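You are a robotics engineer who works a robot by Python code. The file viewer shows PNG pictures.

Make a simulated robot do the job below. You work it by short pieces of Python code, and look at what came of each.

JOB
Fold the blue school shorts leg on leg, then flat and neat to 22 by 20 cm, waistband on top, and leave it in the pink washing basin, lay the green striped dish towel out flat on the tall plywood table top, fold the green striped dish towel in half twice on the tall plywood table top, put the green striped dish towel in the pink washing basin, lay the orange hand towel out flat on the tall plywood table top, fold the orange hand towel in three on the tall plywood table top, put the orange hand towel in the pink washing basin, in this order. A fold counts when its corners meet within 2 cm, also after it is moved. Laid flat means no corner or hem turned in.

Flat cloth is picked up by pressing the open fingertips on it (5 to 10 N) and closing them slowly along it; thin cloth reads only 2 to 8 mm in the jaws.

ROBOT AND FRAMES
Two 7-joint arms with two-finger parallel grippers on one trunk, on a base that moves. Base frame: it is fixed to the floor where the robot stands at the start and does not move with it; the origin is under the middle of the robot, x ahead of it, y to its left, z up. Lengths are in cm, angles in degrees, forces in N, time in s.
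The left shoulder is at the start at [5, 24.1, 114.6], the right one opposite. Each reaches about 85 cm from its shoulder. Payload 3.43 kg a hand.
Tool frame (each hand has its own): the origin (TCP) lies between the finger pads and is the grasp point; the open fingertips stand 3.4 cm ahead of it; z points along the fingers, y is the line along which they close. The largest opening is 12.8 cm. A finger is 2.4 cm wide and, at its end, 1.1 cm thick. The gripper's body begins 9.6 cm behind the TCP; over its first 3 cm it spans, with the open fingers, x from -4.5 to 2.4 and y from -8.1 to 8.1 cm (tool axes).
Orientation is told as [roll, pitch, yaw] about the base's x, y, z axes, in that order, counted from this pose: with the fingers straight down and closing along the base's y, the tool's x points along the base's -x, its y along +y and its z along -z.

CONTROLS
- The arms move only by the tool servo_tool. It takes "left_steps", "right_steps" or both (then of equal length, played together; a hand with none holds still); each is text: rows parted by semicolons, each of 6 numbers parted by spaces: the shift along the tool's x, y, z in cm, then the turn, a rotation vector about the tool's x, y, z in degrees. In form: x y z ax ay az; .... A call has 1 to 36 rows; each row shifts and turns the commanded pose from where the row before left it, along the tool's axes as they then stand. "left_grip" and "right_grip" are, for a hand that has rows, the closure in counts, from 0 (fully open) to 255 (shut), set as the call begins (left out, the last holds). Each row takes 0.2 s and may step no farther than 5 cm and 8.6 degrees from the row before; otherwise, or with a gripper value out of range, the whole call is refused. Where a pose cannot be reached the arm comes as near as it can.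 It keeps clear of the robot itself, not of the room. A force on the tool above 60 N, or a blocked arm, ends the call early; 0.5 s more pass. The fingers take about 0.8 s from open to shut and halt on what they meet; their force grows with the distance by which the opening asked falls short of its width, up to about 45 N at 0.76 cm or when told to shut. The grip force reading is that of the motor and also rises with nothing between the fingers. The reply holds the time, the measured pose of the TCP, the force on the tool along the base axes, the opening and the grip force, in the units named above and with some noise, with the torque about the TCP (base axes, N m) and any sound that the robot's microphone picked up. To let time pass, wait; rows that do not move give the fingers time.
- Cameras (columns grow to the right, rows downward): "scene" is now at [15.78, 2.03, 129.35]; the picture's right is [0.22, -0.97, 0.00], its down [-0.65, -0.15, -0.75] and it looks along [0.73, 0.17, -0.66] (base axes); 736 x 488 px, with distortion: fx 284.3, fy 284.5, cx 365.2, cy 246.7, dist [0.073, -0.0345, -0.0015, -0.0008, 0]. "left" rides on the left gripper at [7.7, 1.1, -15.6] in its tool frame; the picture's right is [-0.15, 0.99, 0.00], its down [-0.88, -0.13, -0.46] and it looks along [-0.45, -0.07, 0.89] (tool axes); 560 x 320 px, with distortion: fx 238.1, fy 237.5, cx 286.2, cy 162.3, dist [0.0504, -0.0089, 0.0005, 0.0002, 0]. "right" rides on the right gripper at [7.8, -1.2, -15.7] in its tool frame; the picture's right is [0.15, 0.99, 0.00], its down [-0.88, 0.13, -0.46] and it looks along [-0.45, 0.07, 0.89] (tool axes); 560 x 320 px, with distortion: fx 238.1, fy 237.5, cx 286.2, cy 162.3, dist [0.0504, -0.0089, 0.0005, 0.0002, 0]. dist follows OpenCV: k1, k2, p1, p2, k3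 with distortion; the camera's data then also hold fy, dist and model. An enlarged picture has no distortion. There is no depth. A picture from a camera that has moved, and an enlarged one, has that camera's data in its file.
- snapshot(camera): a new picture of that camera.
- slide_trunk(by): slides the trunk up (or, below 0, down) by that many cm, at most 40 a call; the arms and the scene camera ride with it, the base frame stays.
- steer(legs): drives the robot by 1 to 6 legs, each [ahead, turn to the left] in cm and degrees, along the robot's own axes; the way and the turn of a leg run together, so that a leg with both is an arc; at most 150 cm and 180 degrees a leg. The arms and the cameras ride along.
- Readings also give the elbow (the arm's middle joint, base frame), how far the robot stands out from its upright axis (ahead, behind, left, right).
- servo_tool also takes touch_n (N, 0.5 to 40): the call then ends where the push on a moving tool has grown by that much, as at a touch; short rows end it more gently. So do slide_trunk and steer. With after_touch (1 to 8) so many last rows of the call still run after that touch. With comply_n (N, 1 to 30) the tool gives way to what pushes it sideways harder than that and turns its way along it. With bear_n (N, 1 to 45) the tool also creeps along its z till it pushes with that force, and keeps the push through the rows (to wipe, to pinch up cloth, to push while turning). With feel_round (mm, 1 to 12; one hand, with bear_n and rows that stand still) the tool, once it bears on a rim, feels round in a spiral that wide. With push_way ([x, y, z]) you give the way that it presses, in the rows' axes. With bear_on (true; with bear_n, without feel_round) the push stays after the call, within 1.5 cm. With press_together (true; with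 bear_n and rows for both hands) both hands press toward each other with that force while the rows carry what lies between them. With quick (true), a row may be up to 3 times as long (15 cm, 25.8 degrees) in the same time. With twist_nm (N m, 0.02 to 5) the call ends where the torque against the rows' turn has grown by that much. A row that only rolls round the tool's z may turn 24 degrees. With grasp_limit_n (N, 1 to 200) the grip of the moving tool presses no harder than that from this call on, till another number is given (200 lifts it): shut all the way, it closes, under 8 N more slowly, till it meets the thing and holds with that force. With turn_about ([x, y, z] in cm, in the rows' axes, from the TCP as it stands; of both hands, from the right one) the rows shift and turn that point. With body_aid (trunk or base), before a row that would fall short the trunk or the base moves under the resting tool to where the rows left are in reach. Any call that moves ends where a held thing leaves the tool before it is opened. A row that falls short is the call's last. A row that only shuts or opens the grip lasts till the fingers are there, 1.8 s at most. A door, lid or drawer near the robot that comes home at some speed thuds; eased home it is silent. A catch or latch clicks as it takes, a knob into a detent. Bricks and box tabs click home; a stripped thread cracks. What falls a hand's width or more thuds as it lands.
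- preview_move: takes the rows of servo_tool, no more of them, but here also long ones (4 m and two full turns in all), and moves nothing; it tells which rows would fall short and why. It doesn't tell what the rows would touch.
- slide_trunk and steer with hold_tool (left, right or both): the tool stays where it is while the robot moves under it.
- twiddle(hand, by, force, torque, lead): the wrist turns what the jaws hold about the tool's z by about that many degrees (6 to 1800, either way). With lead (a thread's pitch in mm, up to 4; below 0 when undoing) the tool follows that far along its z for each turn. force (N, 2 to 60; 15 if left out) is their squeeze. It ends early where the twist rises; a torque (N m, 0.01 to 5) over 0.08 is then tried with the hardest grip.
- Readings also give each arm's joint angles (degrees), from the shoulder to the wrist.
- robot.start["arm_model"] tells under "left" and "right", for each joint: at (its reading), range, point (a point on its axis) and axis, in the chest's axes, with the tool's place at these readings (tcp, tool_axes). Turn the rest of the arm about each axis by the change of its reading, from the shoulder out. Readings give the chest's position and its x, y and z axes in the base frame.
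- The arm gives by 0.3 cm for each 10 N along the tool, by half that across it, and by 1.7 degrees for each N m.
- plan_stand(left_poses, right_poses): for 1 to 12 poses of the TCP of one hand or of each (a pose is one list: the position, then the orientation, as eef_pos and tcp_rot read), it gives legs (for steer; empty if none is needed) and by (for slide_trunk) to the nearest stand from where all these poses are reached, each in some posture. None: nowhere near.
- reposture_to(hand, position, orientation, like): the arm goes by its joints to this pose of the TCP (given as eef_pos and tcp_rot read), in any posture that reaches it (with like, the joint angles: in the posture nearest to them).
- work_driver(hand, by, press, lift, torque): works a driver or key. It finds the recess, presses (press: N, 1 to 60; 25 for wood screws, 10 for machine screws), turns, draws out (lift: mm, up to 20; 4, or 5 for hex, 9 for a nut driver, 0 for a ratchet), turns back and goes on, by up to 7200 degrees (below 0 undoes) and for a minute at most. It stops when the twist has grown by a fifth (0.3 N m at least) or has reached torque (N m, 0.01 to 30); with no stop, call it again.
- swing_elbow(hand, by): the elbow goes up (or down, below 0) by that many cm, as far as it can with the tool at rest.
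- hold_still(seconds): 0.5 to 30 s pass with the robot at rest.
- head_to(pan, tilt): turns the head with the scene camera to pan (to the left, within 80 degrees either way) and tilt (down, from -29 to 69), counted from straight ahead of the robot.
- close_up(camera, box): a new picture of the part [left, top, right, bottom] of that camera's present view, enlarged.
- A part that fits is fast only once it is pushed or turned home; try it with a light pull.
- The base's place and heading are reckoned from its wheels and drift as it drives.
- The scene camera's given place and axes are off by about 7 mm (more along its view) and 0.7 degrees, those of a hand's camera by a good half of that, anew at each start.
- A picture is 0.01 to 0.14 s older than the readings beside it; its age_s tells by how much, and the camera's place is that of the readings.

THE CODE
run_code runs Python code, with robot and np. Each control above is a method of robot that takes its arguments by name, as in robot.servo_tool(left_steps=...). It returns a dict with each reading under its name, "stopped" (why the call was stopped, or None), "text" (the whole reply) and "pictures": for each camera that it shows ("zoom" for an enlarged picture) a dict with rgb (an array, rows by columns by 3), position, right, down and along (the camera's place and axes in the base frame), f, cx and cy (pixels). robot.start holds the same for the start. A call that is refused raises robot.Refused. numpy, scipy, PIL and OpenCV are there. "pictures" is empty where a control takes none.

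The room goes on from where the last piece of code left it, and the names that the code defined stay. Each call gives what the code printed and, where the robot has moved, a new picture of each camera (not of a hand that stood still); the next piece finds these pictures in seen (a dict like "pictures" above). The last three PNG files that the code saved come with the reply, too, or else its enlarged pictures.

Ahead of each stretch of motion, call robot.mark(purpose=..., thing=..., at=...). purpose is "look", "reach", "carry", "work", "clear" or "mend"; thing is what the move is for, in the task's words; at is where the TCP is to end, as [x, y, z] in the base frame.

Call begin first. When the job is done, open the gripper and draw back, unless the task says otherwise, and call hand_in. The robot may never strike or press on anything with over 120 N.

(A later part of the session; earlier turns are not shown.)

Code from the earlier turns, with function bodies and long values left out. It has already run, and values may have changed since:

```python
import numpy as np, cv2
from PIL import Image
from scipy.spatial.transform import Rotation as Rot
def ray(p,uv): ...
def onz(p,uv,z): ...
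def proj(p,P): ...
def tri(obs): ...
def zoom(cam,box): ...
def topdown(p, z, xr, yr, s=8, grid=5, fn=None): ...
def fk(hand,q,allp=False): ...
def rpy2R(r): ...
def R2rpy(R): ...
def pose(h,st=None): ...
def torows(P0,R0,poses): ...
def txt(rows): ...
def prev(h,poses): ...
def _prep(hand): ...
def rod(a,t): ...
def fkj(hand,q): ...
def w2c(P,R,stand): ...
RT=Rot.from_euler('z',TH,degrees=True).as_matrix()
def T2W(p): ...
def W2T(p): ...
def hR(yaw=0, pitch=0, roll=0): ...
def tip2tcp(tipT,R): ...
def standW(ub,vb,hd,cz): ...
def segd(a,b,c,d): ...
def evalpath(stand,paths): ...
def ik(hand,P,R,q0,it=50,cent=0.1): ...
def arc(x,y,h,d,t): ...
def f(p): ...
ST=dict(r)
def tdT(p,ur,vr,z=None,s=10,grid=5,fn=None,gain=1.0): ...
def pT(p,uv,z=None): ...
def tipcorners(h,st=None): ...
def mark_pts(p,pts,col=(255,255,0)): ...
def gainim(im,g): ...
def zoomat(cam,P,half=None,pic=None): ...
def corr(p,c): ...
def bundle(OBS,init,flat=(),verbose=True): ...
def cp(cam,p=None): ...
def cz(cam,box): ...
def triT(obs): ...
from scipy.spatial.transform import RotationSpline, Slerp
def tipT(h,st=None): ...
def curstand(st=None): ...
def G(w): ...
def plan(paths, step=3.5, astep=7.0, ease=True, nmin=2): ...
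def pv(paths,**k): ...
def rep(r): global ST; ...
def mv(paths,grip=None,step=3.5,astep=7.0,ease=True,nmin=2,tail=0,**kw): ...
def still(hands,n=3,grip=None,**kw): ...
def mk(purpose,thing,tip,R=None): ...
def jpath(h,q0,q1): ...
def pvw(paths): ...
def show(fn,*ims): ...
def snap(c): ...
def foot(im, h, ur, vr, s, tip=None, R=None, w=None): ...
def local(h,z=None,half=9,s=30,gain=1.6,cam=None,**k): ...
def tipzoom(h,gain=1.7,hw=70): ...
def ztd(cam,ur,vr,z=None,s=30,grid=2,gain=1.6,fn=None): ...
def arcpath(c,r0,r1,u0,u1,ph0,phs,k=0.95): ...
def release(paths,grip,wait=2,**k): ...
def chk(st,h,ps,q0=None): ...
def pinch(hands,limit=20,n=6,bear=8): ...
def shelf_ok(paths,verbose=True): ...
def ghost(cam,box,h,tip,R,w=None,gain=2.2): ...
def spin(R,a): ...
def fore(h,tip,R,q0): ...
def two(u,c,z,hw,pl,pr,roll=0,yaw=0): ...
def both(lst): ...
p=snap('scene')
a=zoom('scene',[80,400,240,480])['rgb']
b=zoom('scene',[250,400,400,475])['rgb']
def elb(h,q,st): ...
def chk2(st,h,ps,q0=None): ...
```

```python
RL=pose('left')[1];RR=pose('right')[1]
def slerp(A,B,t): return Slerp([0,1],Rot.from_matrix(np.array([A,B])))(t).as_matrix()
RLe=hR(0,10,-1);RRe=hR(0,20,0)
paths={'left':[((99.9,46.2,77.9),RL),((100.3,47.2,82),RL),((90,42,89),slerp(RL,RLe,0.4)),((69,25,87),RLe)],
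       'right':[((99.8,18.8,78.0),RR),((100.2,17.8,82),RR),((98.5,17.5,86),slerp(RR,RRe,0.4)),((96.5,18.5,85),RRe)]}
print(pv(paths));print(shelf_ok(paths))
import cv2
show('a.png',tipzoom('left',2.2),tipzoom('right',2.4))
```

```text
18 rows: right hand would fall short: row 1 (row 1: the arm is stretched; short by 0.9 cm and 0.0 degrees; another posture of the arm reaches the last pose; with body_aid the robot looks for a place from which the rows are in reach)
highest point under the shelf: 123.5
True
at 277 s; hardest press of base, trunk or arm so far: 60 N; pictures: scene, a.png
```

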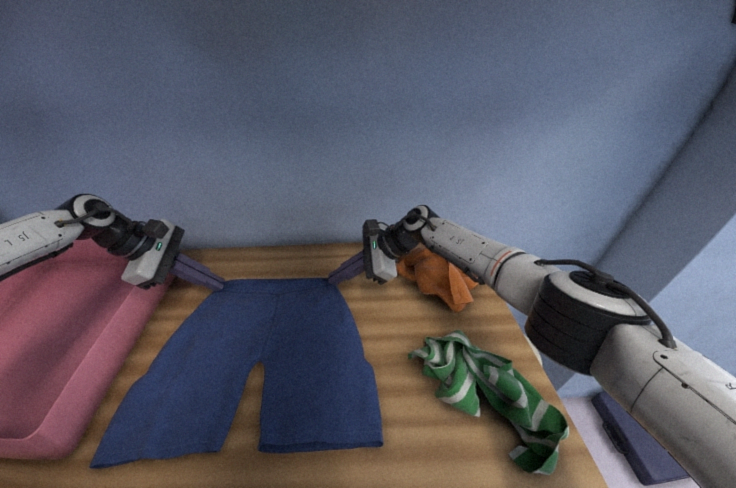

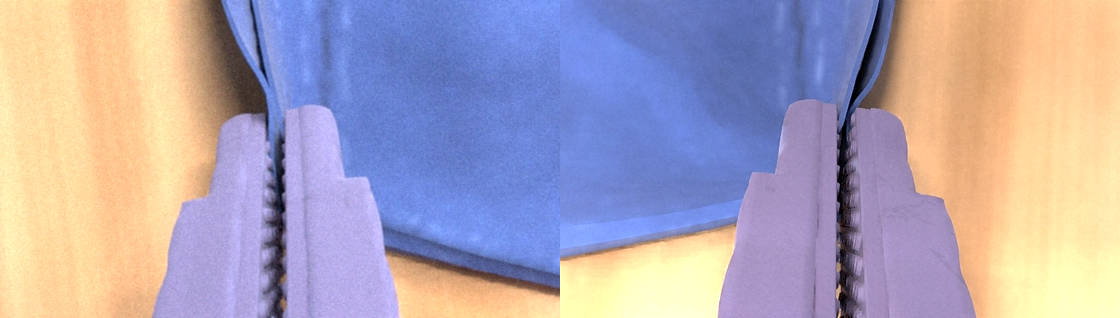

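```python
def rotT(axis,deg,R): return RT@Rot.from_euler(axis,deg,degrees=True).as_matrix()@RT.T@R
RL2=rotT('y',-11,RL);RR2=rotT('y',-12,RR)
paths={'left':[((102,45.8,78.2),RL2),((102.3,46.5,82),RL2),((90,42,89),slerp(RL2,RLe,0.4)),((69,25,87),RLe)],
       'right':[((101.9,19.2,78.3),RR2),((102,18.2,82),RR2),((99,17.5,86),slerp(RR2,RRe,0.4)),((96.5,18.5,85),RRe)]}
t=pv(paths);print(t)
if 'short' not in t:
    mk('clear','blue school shorts',(69,25,87),RLe)
    release(paths,{'left':3.0,'right':3.0},wait=3)
    show('b.png',ztd('scene',(56,108),(4,60),s=18,grid=5,gain=1.8))
```

```text
18 rows: every row is in reach
t=281.9 stop=None
  L tip [68.96 25.21 87.08] w=3.00 gf=0.1 F=[2.2 1.4 0.1] q=[  97   40  -98  137 -100   85  -77]
  R tip [96.5  18.37 84.88] w=2.98 gf=0.1 F=[-1.2 -1.6  0.3] q=[  95  -12 -111   49  -89   66 -122]
  * left joints allow a turn about the tool's z of: [90.0, -250.0]
  * right joints allow a turn about the tool's z of: [290.0, -50.0]
  * hardest press of base, trunk or arm so far: 60 N
  * stops so far: 1
at 282 s; hardest press of base, trunk or arm so far: 60 N; pictures: scene, right, left, b.png
```

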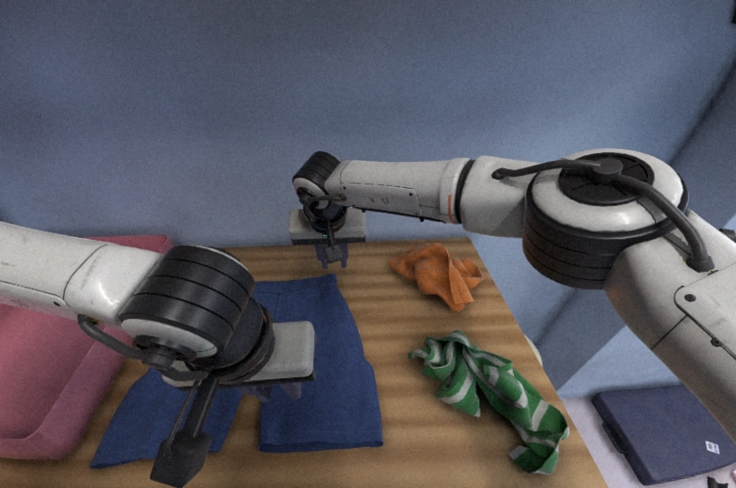

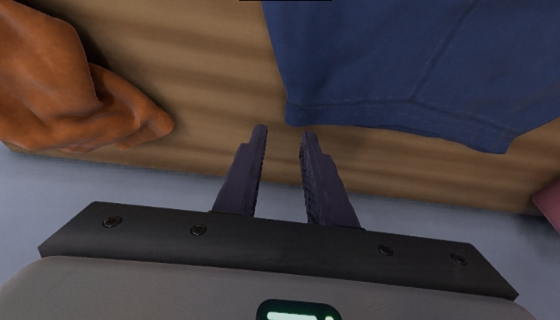

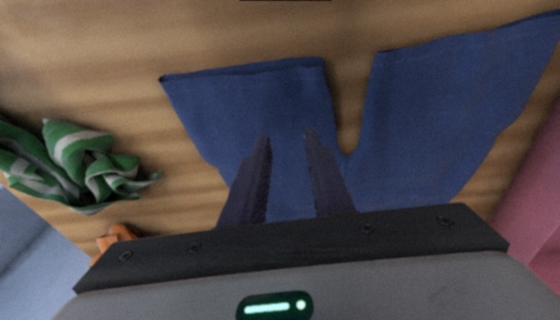

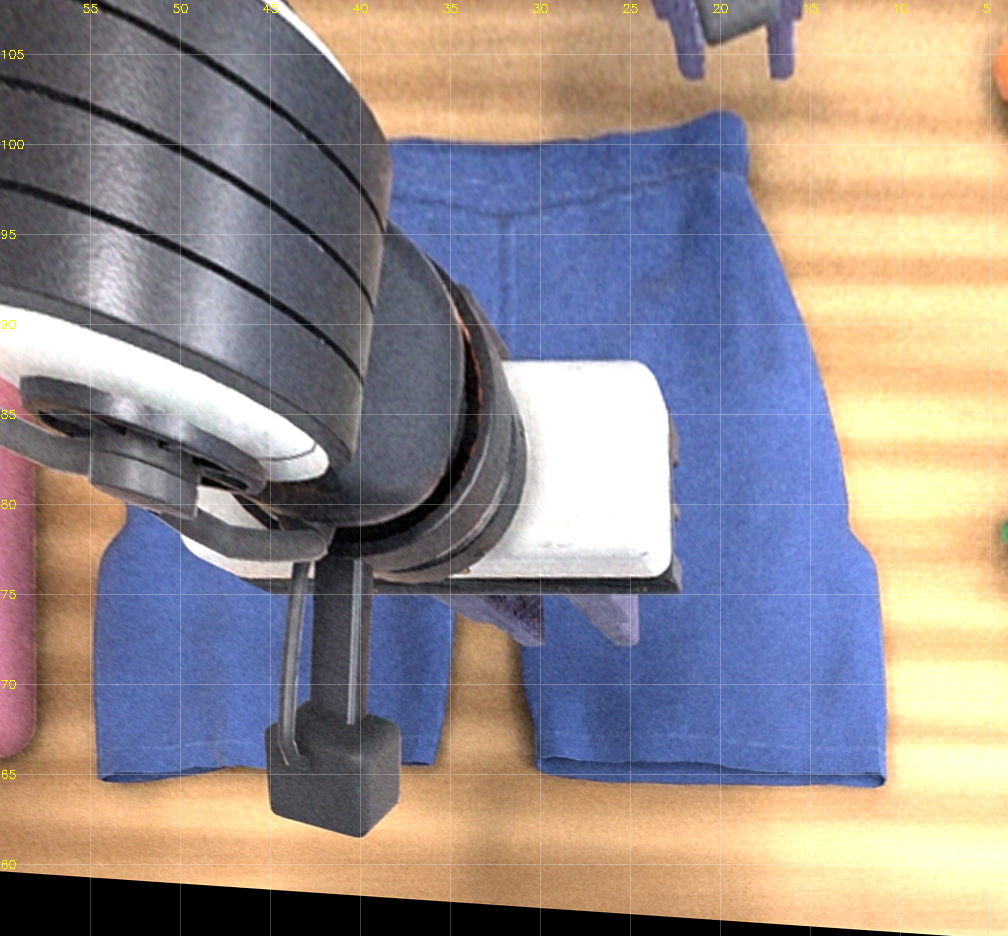

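```python
show('a.png',ztd('right',(88,106),(12,52),s=28,grid=2,gain=2.0,z=76.6))
show('b.png',gainim(zoom('right',[260,60,380,150])['rgb'],2.3),gainim(zoom('right',[420,90,540,180])['rgb'],2.3))
show('c.png',gainim(zoom('scene',[290,255,360,300])['rgb'],2.6))
```

```text
at 282 s; hardest press of base, trunk or arm so far: 60 N; pictures: a.png, b.png, c.png
```

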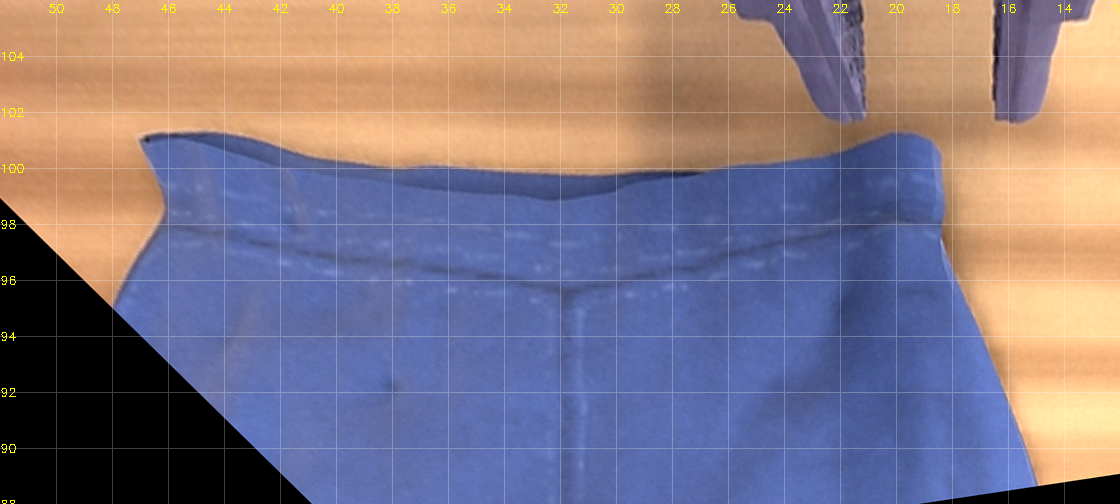

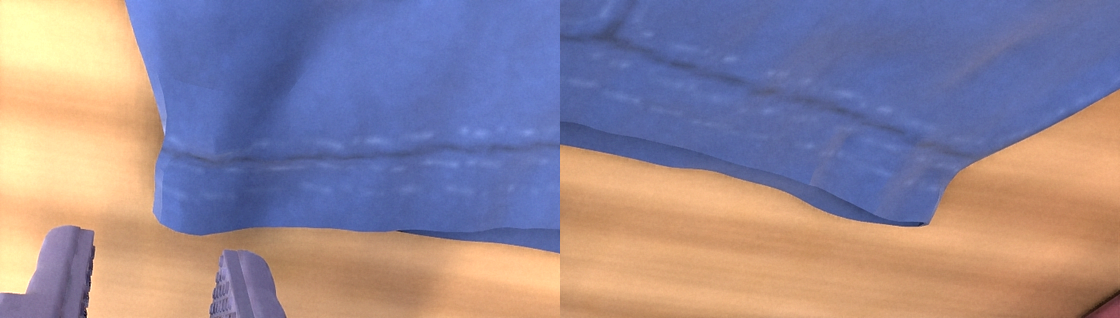

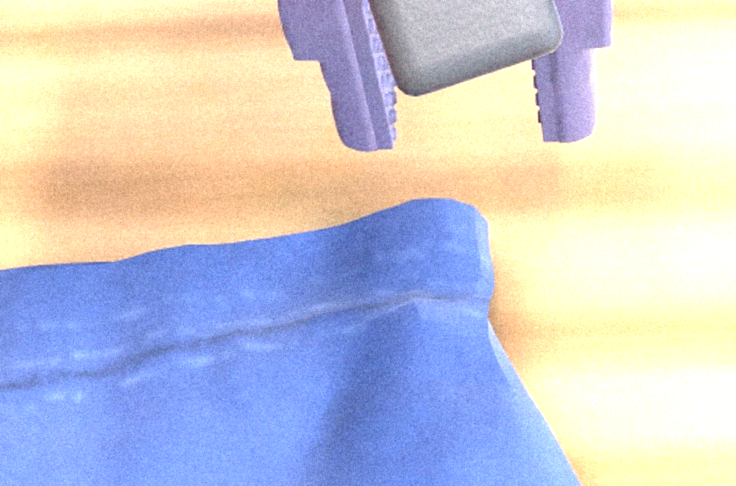

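```python
mk('reach','blue school shorts',(69,25,87),RLe)
r=rep(robot.steer(legs=[[0,32.5]],hold_tool='both'))
r=rep(robot.head_to(pan=-8,tilt=44))
print(curstand(),W2T(np.r_[curstand()[:2],0]))
```

```text
t=287.4 stop=None
  L tip [68.91 25.25 87.1 ] w=3.00 gf=0.1 F=[-1.1  0.4  0.9] q=[  94    5  -95  109  -97   82 -102]
  R tip [96.51 18.53 84.91] w=2.98 gf=0.2 F=[-0.5 -1.7  2.2] q=[ 109   38 -124   97  -98   64  -92]
  * hardest press of base, trunk or arm so far: 60 N
  * stops so far: 1
t=288.6 stop=None
  L tip [68.92 25.26 87.1 ] w=3.00 gf=0.1 F=[-1.2  0.4  0.9] q=[  94    6  -95  109  -97   82 -102]
  R tip [96.5  18.54 84.9 ] w=2.98 gf=0.0 F=[-0.5 -1.7  2.2] q=[ 109   38 -124   97  -98   64  -92]
  * hardest press of base, trunk or arm so far: 60 N
  * stops so far: 1
(31.87, 20.71, np.float64(35.55766004395885), 114.34) [34.63591176 15.65102605  0.        ]
at 289 s; hardest press of base, trunk or arm so far: 60 N; pictures: scene
```

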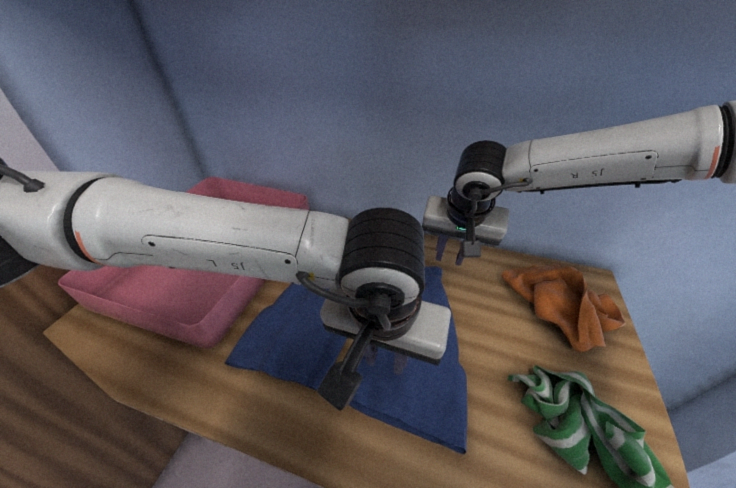

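```python
show('a.png',ztd('right',(88,106),(10,52),s=28,grid=2,gain=2.0,z=76.6))
show('b.png',ztd('left',(58,80),(4,60),s=22,grid=2,gain=1.8,z=76.3))
show('c.png',ztd('scene',(56,108),(2,60),s=16,grid=5,gain=1.8))
```

```text
at 289 s; hardest press of base, trunk or arm so far: 60 N; pictures: a.png, b.png, c.png
```

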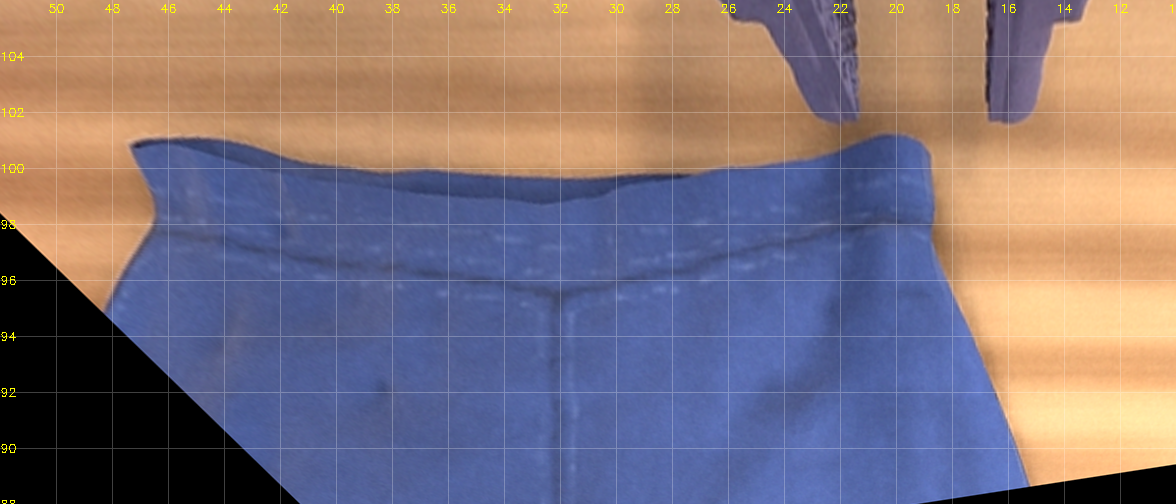

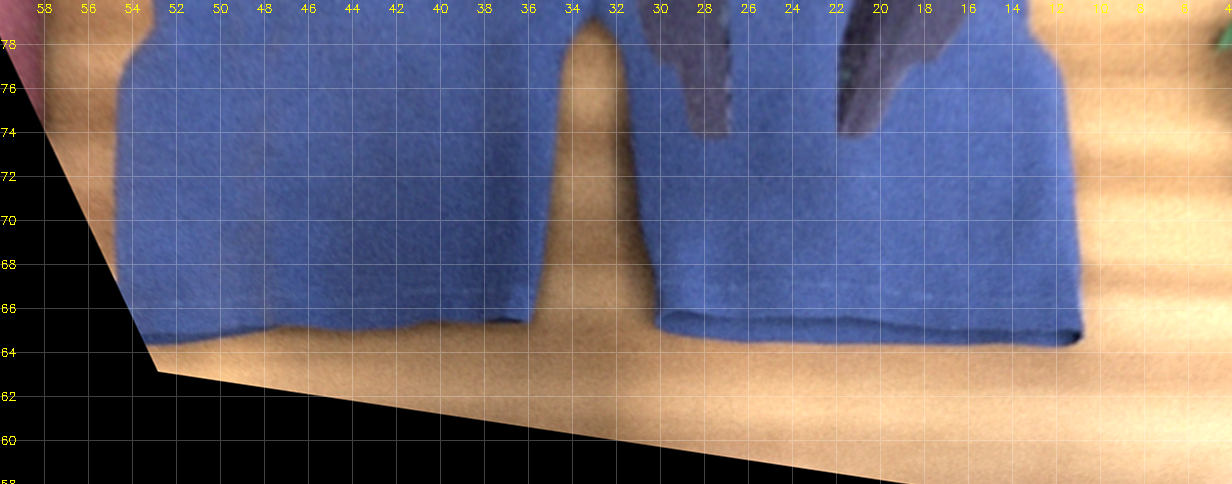

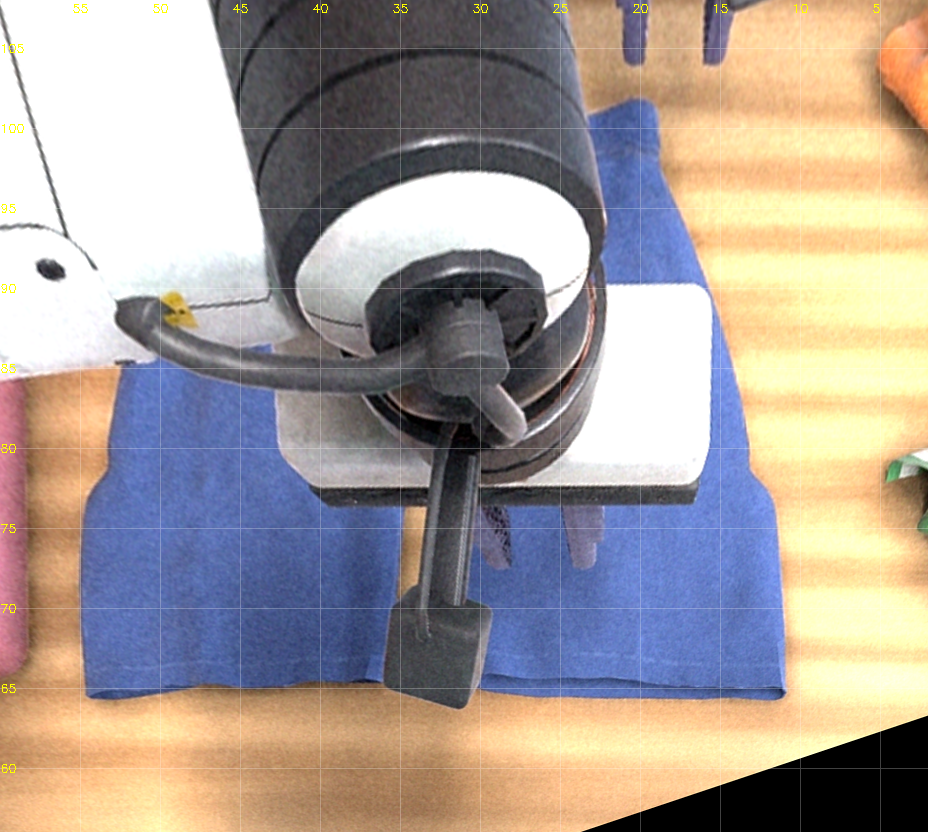

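```python
RLp=hR(0,10,-1);RRp=hR(0,20,-1)
paths={'left':[((66.9,13.5,82),RLp),((66.6,12.45,78.2),RLp)],'right':[((99.0,19.6,82),RRp),((99.5,19.9,78.9),RRp)]}
t=pv(paths);print(t)
if 'short' not in t:
    mk('reach','blue school shorts',(66.6,12.45,76.4),RLp)
    mv(paths,grip={'left':4.2,'right':3.8})
    show('a.png',local('left',half=7,s=34),local('right',half=7,s=34,z=76.8,gain=2.2))
```

```text
6 rows: every row is in reach
t=290.7 stop=None
  L tip [66.63 12.46 78.15] w=4.20 gf=0.0 F=[ 0.3  0.2 -0.9] q=[  75  -16  -98   95 -115   86  -93]
  R tip [99.48 19.88 78.91] w=3.77 gf=0.0 F=[-1.  -2.6  1.5] q=[ 100   32 -125   84 -100   60  -95]
  * left joints allow a turn about the tool's z of: [70.0, -70.0]
  * right joints allow a turn about the tool's z of: [270.0, -70.0]
  * hardest press of base, trunk or arm so far: 60 N
  * stops so far: 1
at 291 s; hardest press of base, trunk or arm so far: 60 N; pictures: scene, right, left, a.png
```

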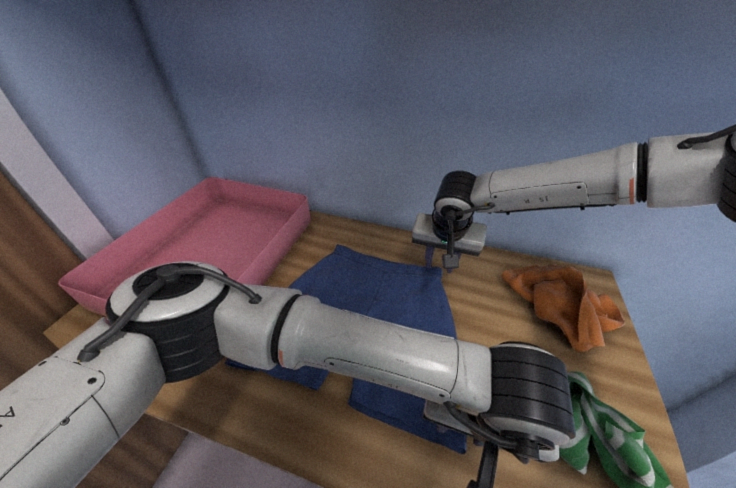

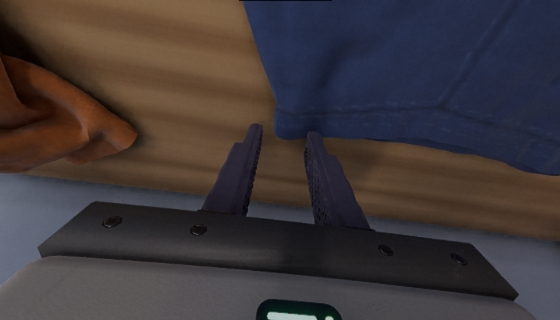

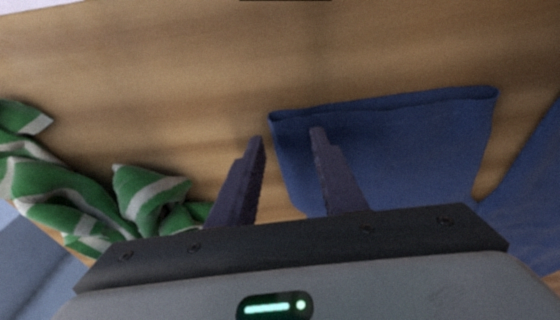

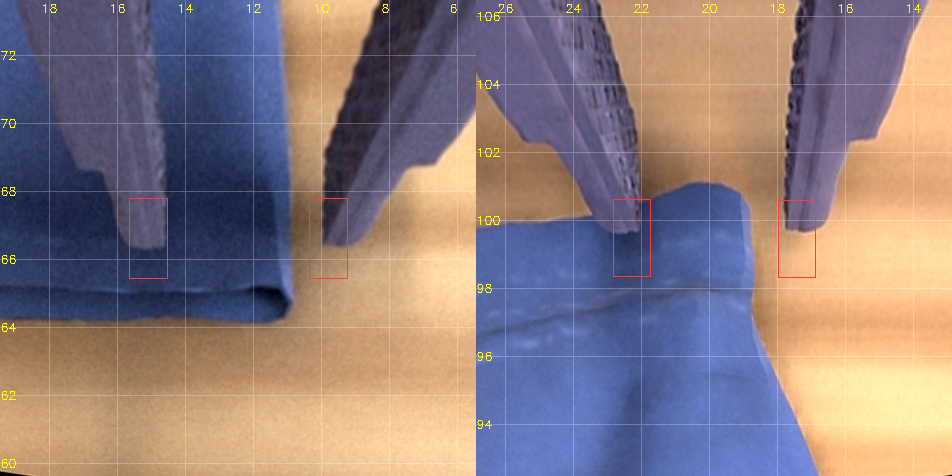

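```python
mv({'left':[((66.6,12.45,76.1),RLp)],'right':[((99.2,19.9,76.35),RRp)]},step=1.0,ease=False,touch_n=6)
pinch(['left','right'],limit=20)
show('a.png',tipzoom('left',2.0),tipzoom('right',2.4))
```

```text
t=292.4 stop=stopped in row 3 (left hand): the force on the tool changed by as much as was asked; the commanded pose now lies on the row's line, as far along as the tool got
  L tip [66.51 12.44 76.53] w=4.20 gf=0.6 F=[0.3 1.5 0.8] q=[  73  -16 -100   94 -116   85  -93]
  R tip [99.29 19.94 76.84] w=3.77 gf=0.0 F=[ 1.1 -2.1  2.1] q=[  97   31 -125   83 -102   58  -94]
  * left joints allow a turn about the tool's z of: [50.0, -80.0]
  * right joints allow a turn about the tool's z of: [270.0, -80.0]
  * hardest press of base, trunk or arm so far: 60 N
  * stops so far: 1
  * stopped in row 3 (left hand): the force on the tool changed by as much as was asked; the commanded pose now lies on the row's line, as far along as the tool got
t=293.5 stop=None
  L tip [66.56 12.45 76.47] w=4.20 gf=0.0 F=[-1.2  1.9  7.1] q=[  73  -17 -100   94 -116   85  -94]
  R tip [99.36 19.96 76.72] w=3.75 gf=0.0 F=[ 0.4 -2.3  6.3] q=[  97   31 -125   83 -102   57  -94]
  * left joints allow a turn about the tool's z of: [40.0, -80.0]
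  * right joints allow a turn about the tool's z of: [270.0, -80.0]
  * hardest press of base, trunk or arm so far: 60 N
  * stops so far: 1
t=297.4 stop=None
  L tip [66.66 12.48 76.45] w=1.15 gf=6.9 F=[-0.4  3.5  8.5] q=[  74  -17 -100   94 -116   84  -93]
  R tip [99.47 20.08 76.7 ] w=0.42 gf=9.6 F=[-2.  -1.9  7.8] q=[  97   31 -125   83 -102   57  -94]
  * left joints allow a turn about the tool's z of: [40.0, -80.0]
  * right joints allow a turn about the tool's z of: [270.0, -80.0]
  * hardest press of base, trunk or arm so far: 60 N
  * stops so far: 1
t=298.4 stop=None
  L tip [66.66 12.47 76.48] w=0.95 gf=21.7 F=[0.3 2.2 5. ] q=[  74  -16 -100   94 -116   84  -93]
  R tip [99.47 20.08 76.7 ] w=0.40 gf=17.2 F=[-0.9 -1.2  7. ] q=[  97   31 -125   82 -102   57  -94]
  * left joints allow a turn about the tool's z of: [40.0, -80.0]
  * right joints allow a turn about the tool's z of: [270.0, -80.0]
  * hardest press of base, trunk or arm so far: 60 N
  * stops so far: 1
at 298 s; hardest press of base, trunk or arm so far: 60 N; pictures: scene, right, left, a.png
```

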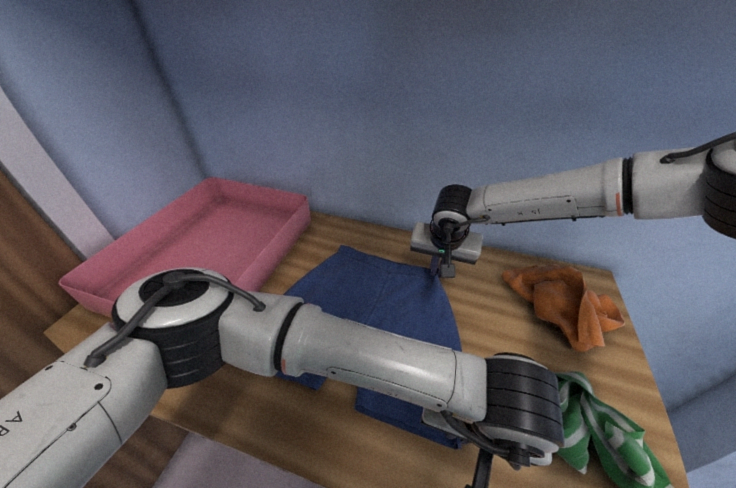

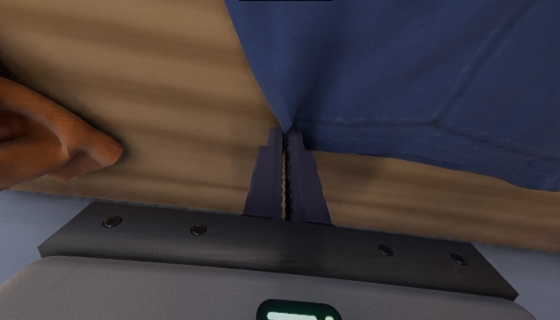

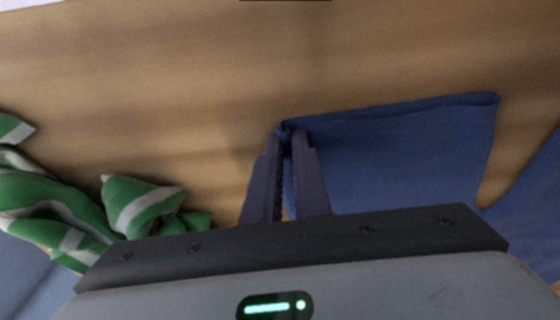

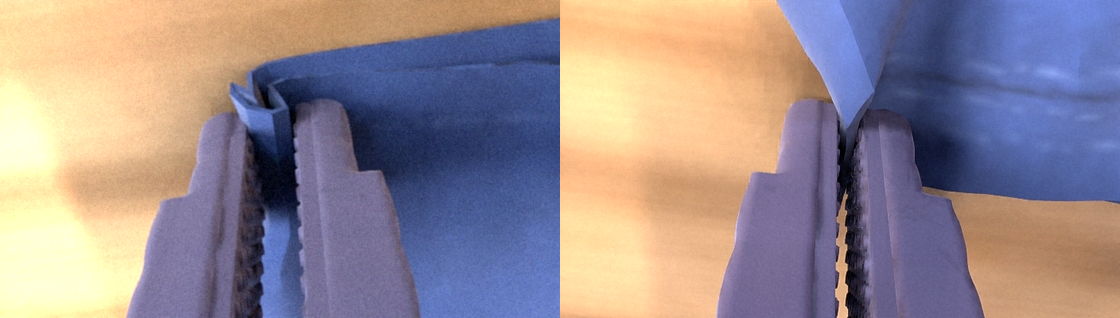

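```python
show('a.png',ztd('scene',(72,106),(8,58),s=20,grid=2,gain=1.8,z=76.4))
show('b.png',ztd('left',(60,80),(8,44),s=24,grid=2,gain=1.8,z=76.3))
```

```text
at 298 s; hardest press of base, trunk or arm so far: 60 N; pictures: a.png, b.png
```

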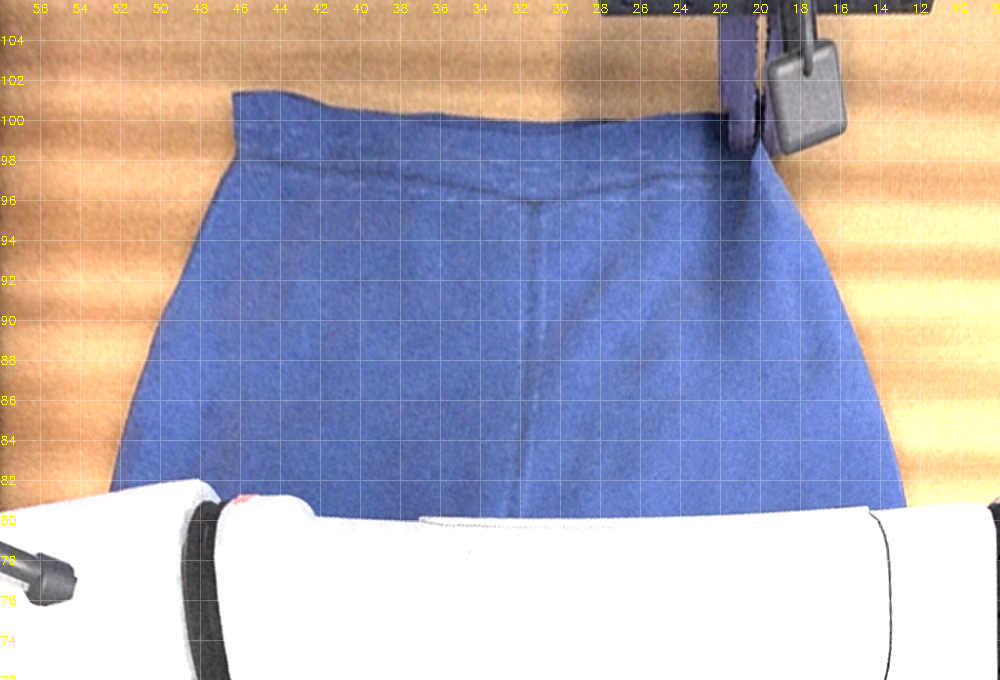

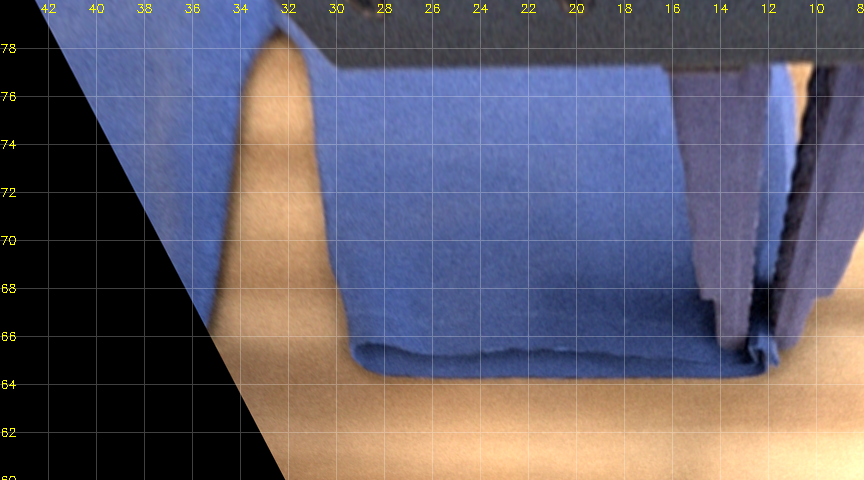

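```python
paths={'left':[((66.7,14.5,81),hR(0,10,-10)),((66.9,32,93.3),hR(0,8,-22)),((66.8,42,86),hR(0,6,-24))],
       'right':[((99.4,21,79.3),hR(0,22,-5)),((99.5,31,86.3),hR(0,30,-6)),((99.6,37,82.5),hR(0,35,-4))]}
t=pv(paths);print(t)
if 'short' not in t:
    mk('work','blue school shorts',(66.8,42,86),hR(0,6,-24))
    mv(paths,step=2.8)
    show('a.png',ztd('scene',(58,106),(20,62),s=18,grid=2,gain=1.8,z=76.4))
```

```text
13 rows: every row is in reach
t=301.9 stop=None
  L tip [66.9  42.05 85.52] w=1.00 gf=19.6 F=[ 0.1  0.6 -0.4] q=[  70   45  -73  108  -85   79 -149]
  R tip [99.62 36.88 82.02] w=0.40 gf=16.7 F=[-0.1 -2.3  0.2] q=[  94    0 -122   58 -106   68  -85]
  * left joints allow a turn about the tool's z of: [20.0, -320.0]
  * right joints allow a turn about the tool's z of: [280.0, -80.0]
  * hardest press of base, trunk or arm so far: 60 N
  * stops so far: 1
at 302 s; hardest press of base, trunk or arm so far: 60 N; pictures: scene, right, left, a.png
```

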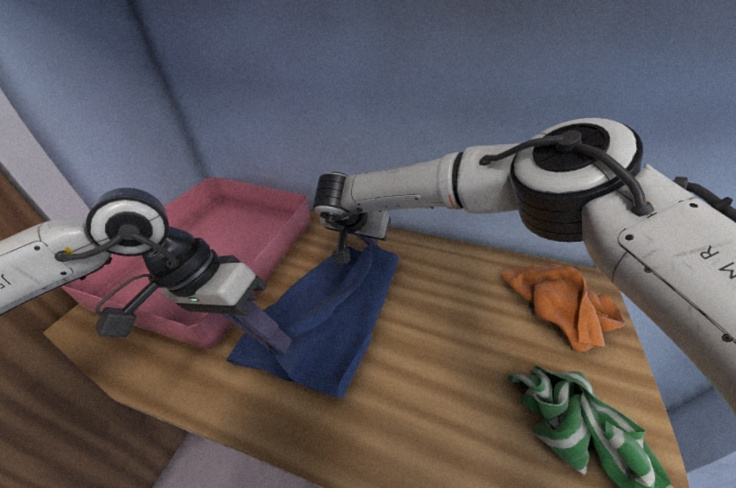

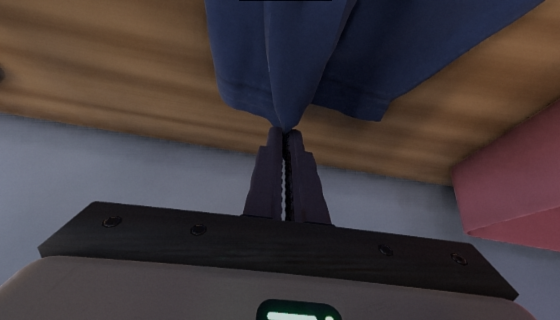

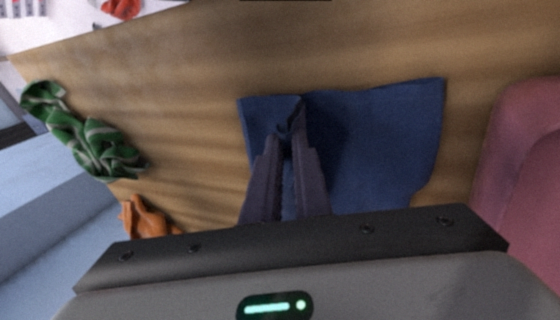

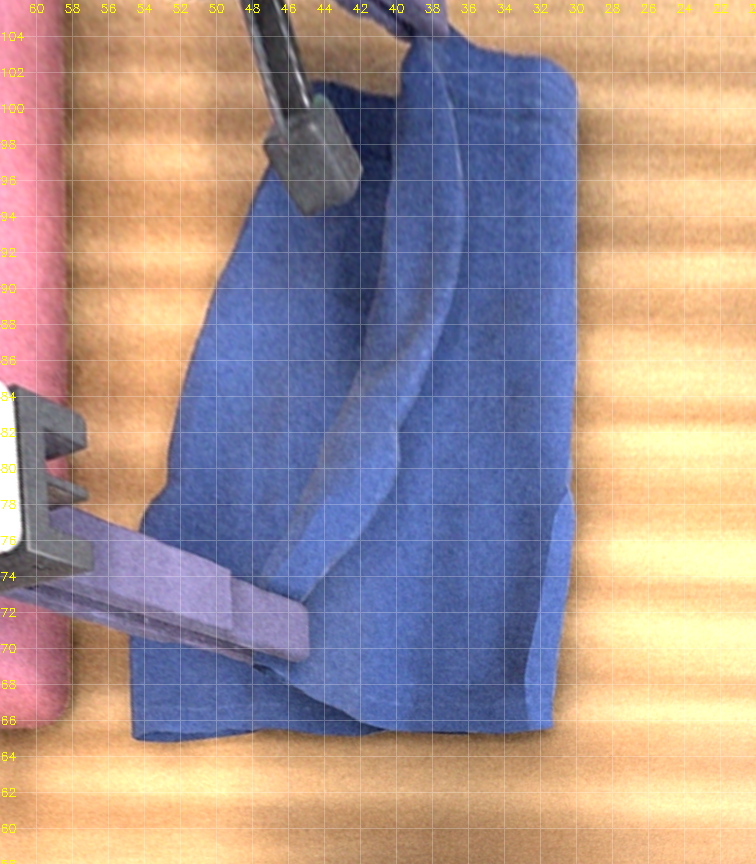

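```python
show('a.png',gainim(zoom('scene',[250,300,390,410])['rgb'],2.6))
show('b.png',gainim(zoom('left',[215,70,335,150])['rgb'],2.2),gainim(zoom('right',[195,0,405,140])['rgb'],2.4))
show('c.png',gainim(zoom('scene',[280,220,420,340])['rgb'],2.6))
```

```text
at 302 s; hardest press of base, trunk or arm so far: 60 N; pictures: a.png, b.png, c.png
```

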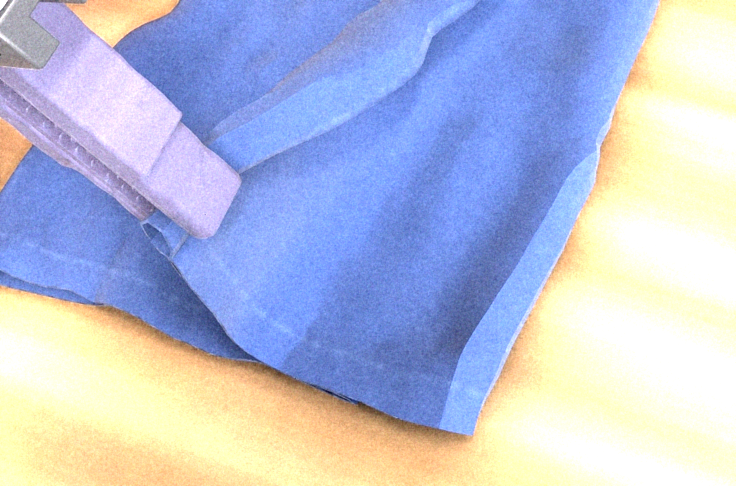

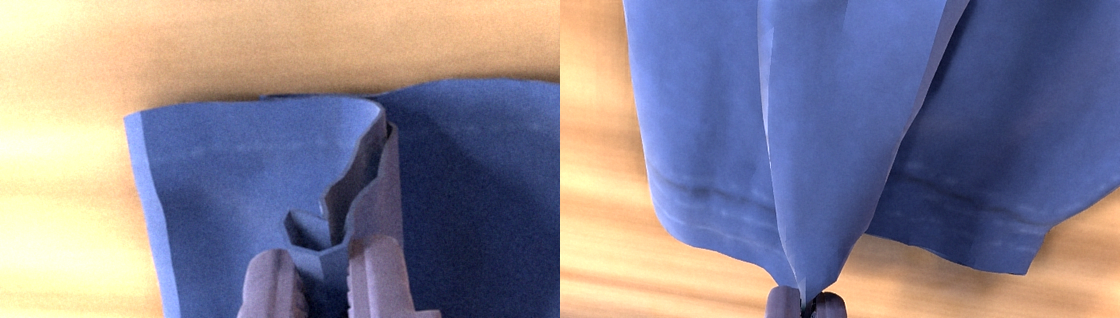

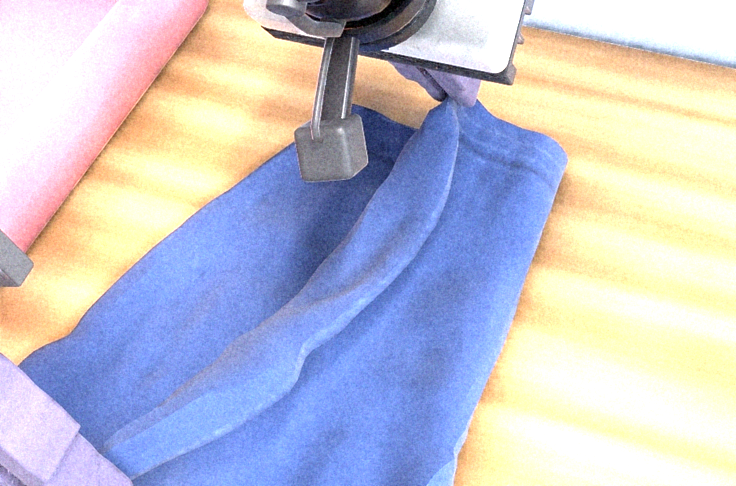

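```python
show('a.png',ztd('left',(60,84),(28,66),s=26,grid=2,gain=1.8,z=76.3))
show('b.png',ztd('right',(86,106),(26,56),s=30,grid=2,gain=2.2,z=76.4))
show('c.png',ztd('left',(58,80),(50,72),s=26,grid=2,gain=1.8,z=83.7))
```

```text
at 302 s; hardest press of base, trunk or arm so far: 60 N; pictures: a.png, b.png, c.png
```

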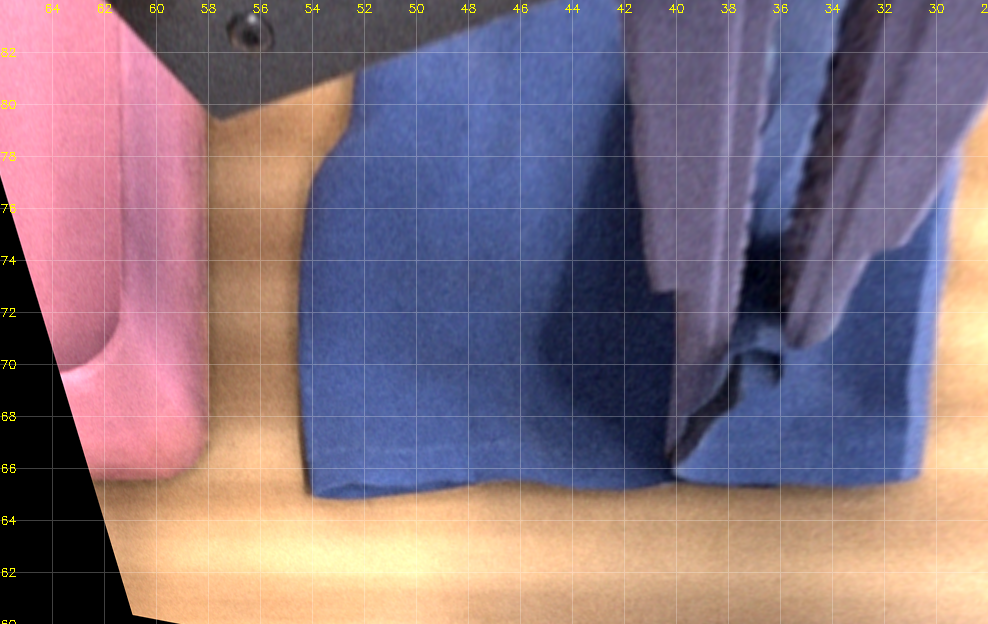

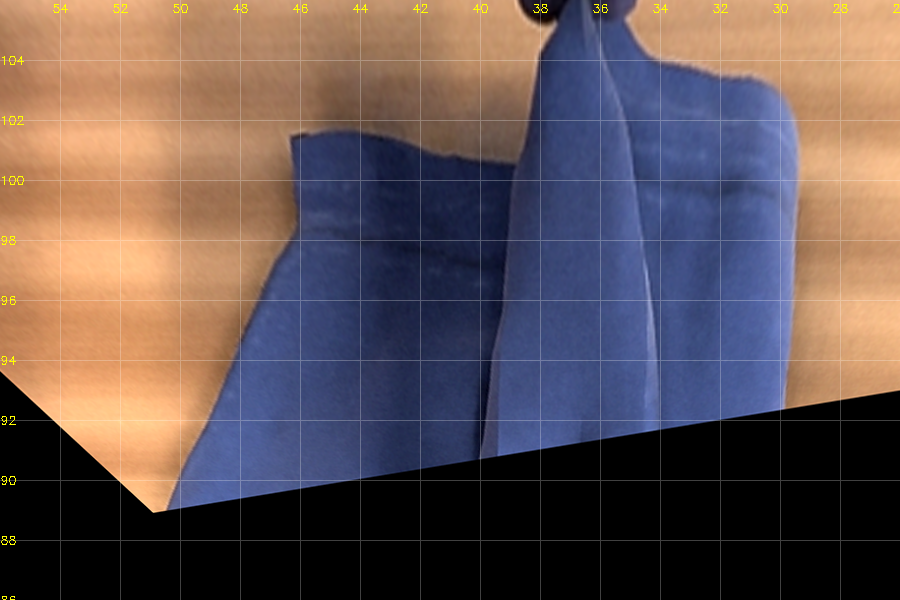

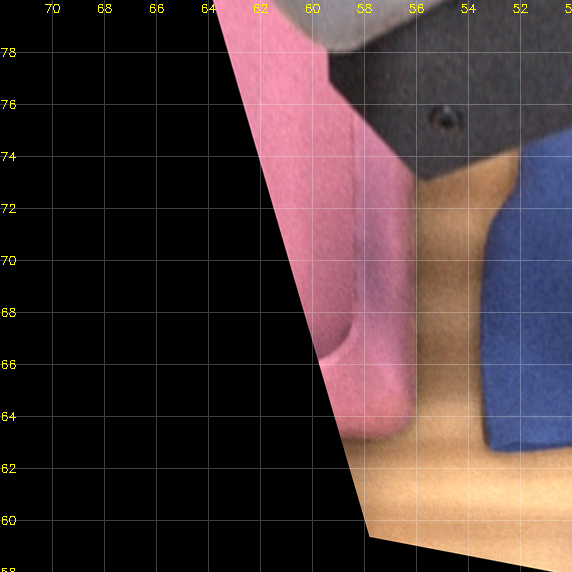

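```python
RLf=hR(0,14,-20);RRf=hR(0,37,-3)
paths={'left':[((67,48,80.5),hR(0,11,-22)),((67.1,50.8,77.9),RLf)],
       'right':[((99.8,40.6,79.8),hR(0,36,-4)),((99.9,42.4,78.1),RRf)]}
t=pv(paths);print(t)
if 'short' not in t:
    mk('work','blue school shorts',(67.1,50.8,77.9),RLf)
    mv(paths,step=2.5)
    show('a.png',ztd('scene',(58,106),(24,62),s=18,grid=2,gain=1.8,z=76.8))
    show('b.png',ztd('left',(60,80),(28,60),s=24,grid=2,gain=1.8,z=76.8),ztd('right',(86,106),(26,52),s=24,grid=2,gain=2.2,z=76.8))
```

```text
5 rows: every row is in reach
t=303.7 stop=None
  L tip [67.13 50.75 77.84] w=1.00 gf=18.9 F=[-1.2 -0.3 -1.1] q=[  60   55  -74  104  -93   66 -166]
  R tip [99.88 42.26 78.13] w=0.40 gf=17.0 F=[-0.2 -3.7  2.3] q=[  83  -14 -123   30 -106   64  -93]
  * left joints allow a turn about the tool's z of: [0.0, -330.0]
  * right joints allow a turn about the tool's z of: [270.0, -80.0]
  * hardest press of base, trunk or arm so far: 60 N
  * stops so far: 1
at 304 s; hardest press of base, trunk or arm so far: 60 N; pictures: scene, right, left, a.png, b.png
```

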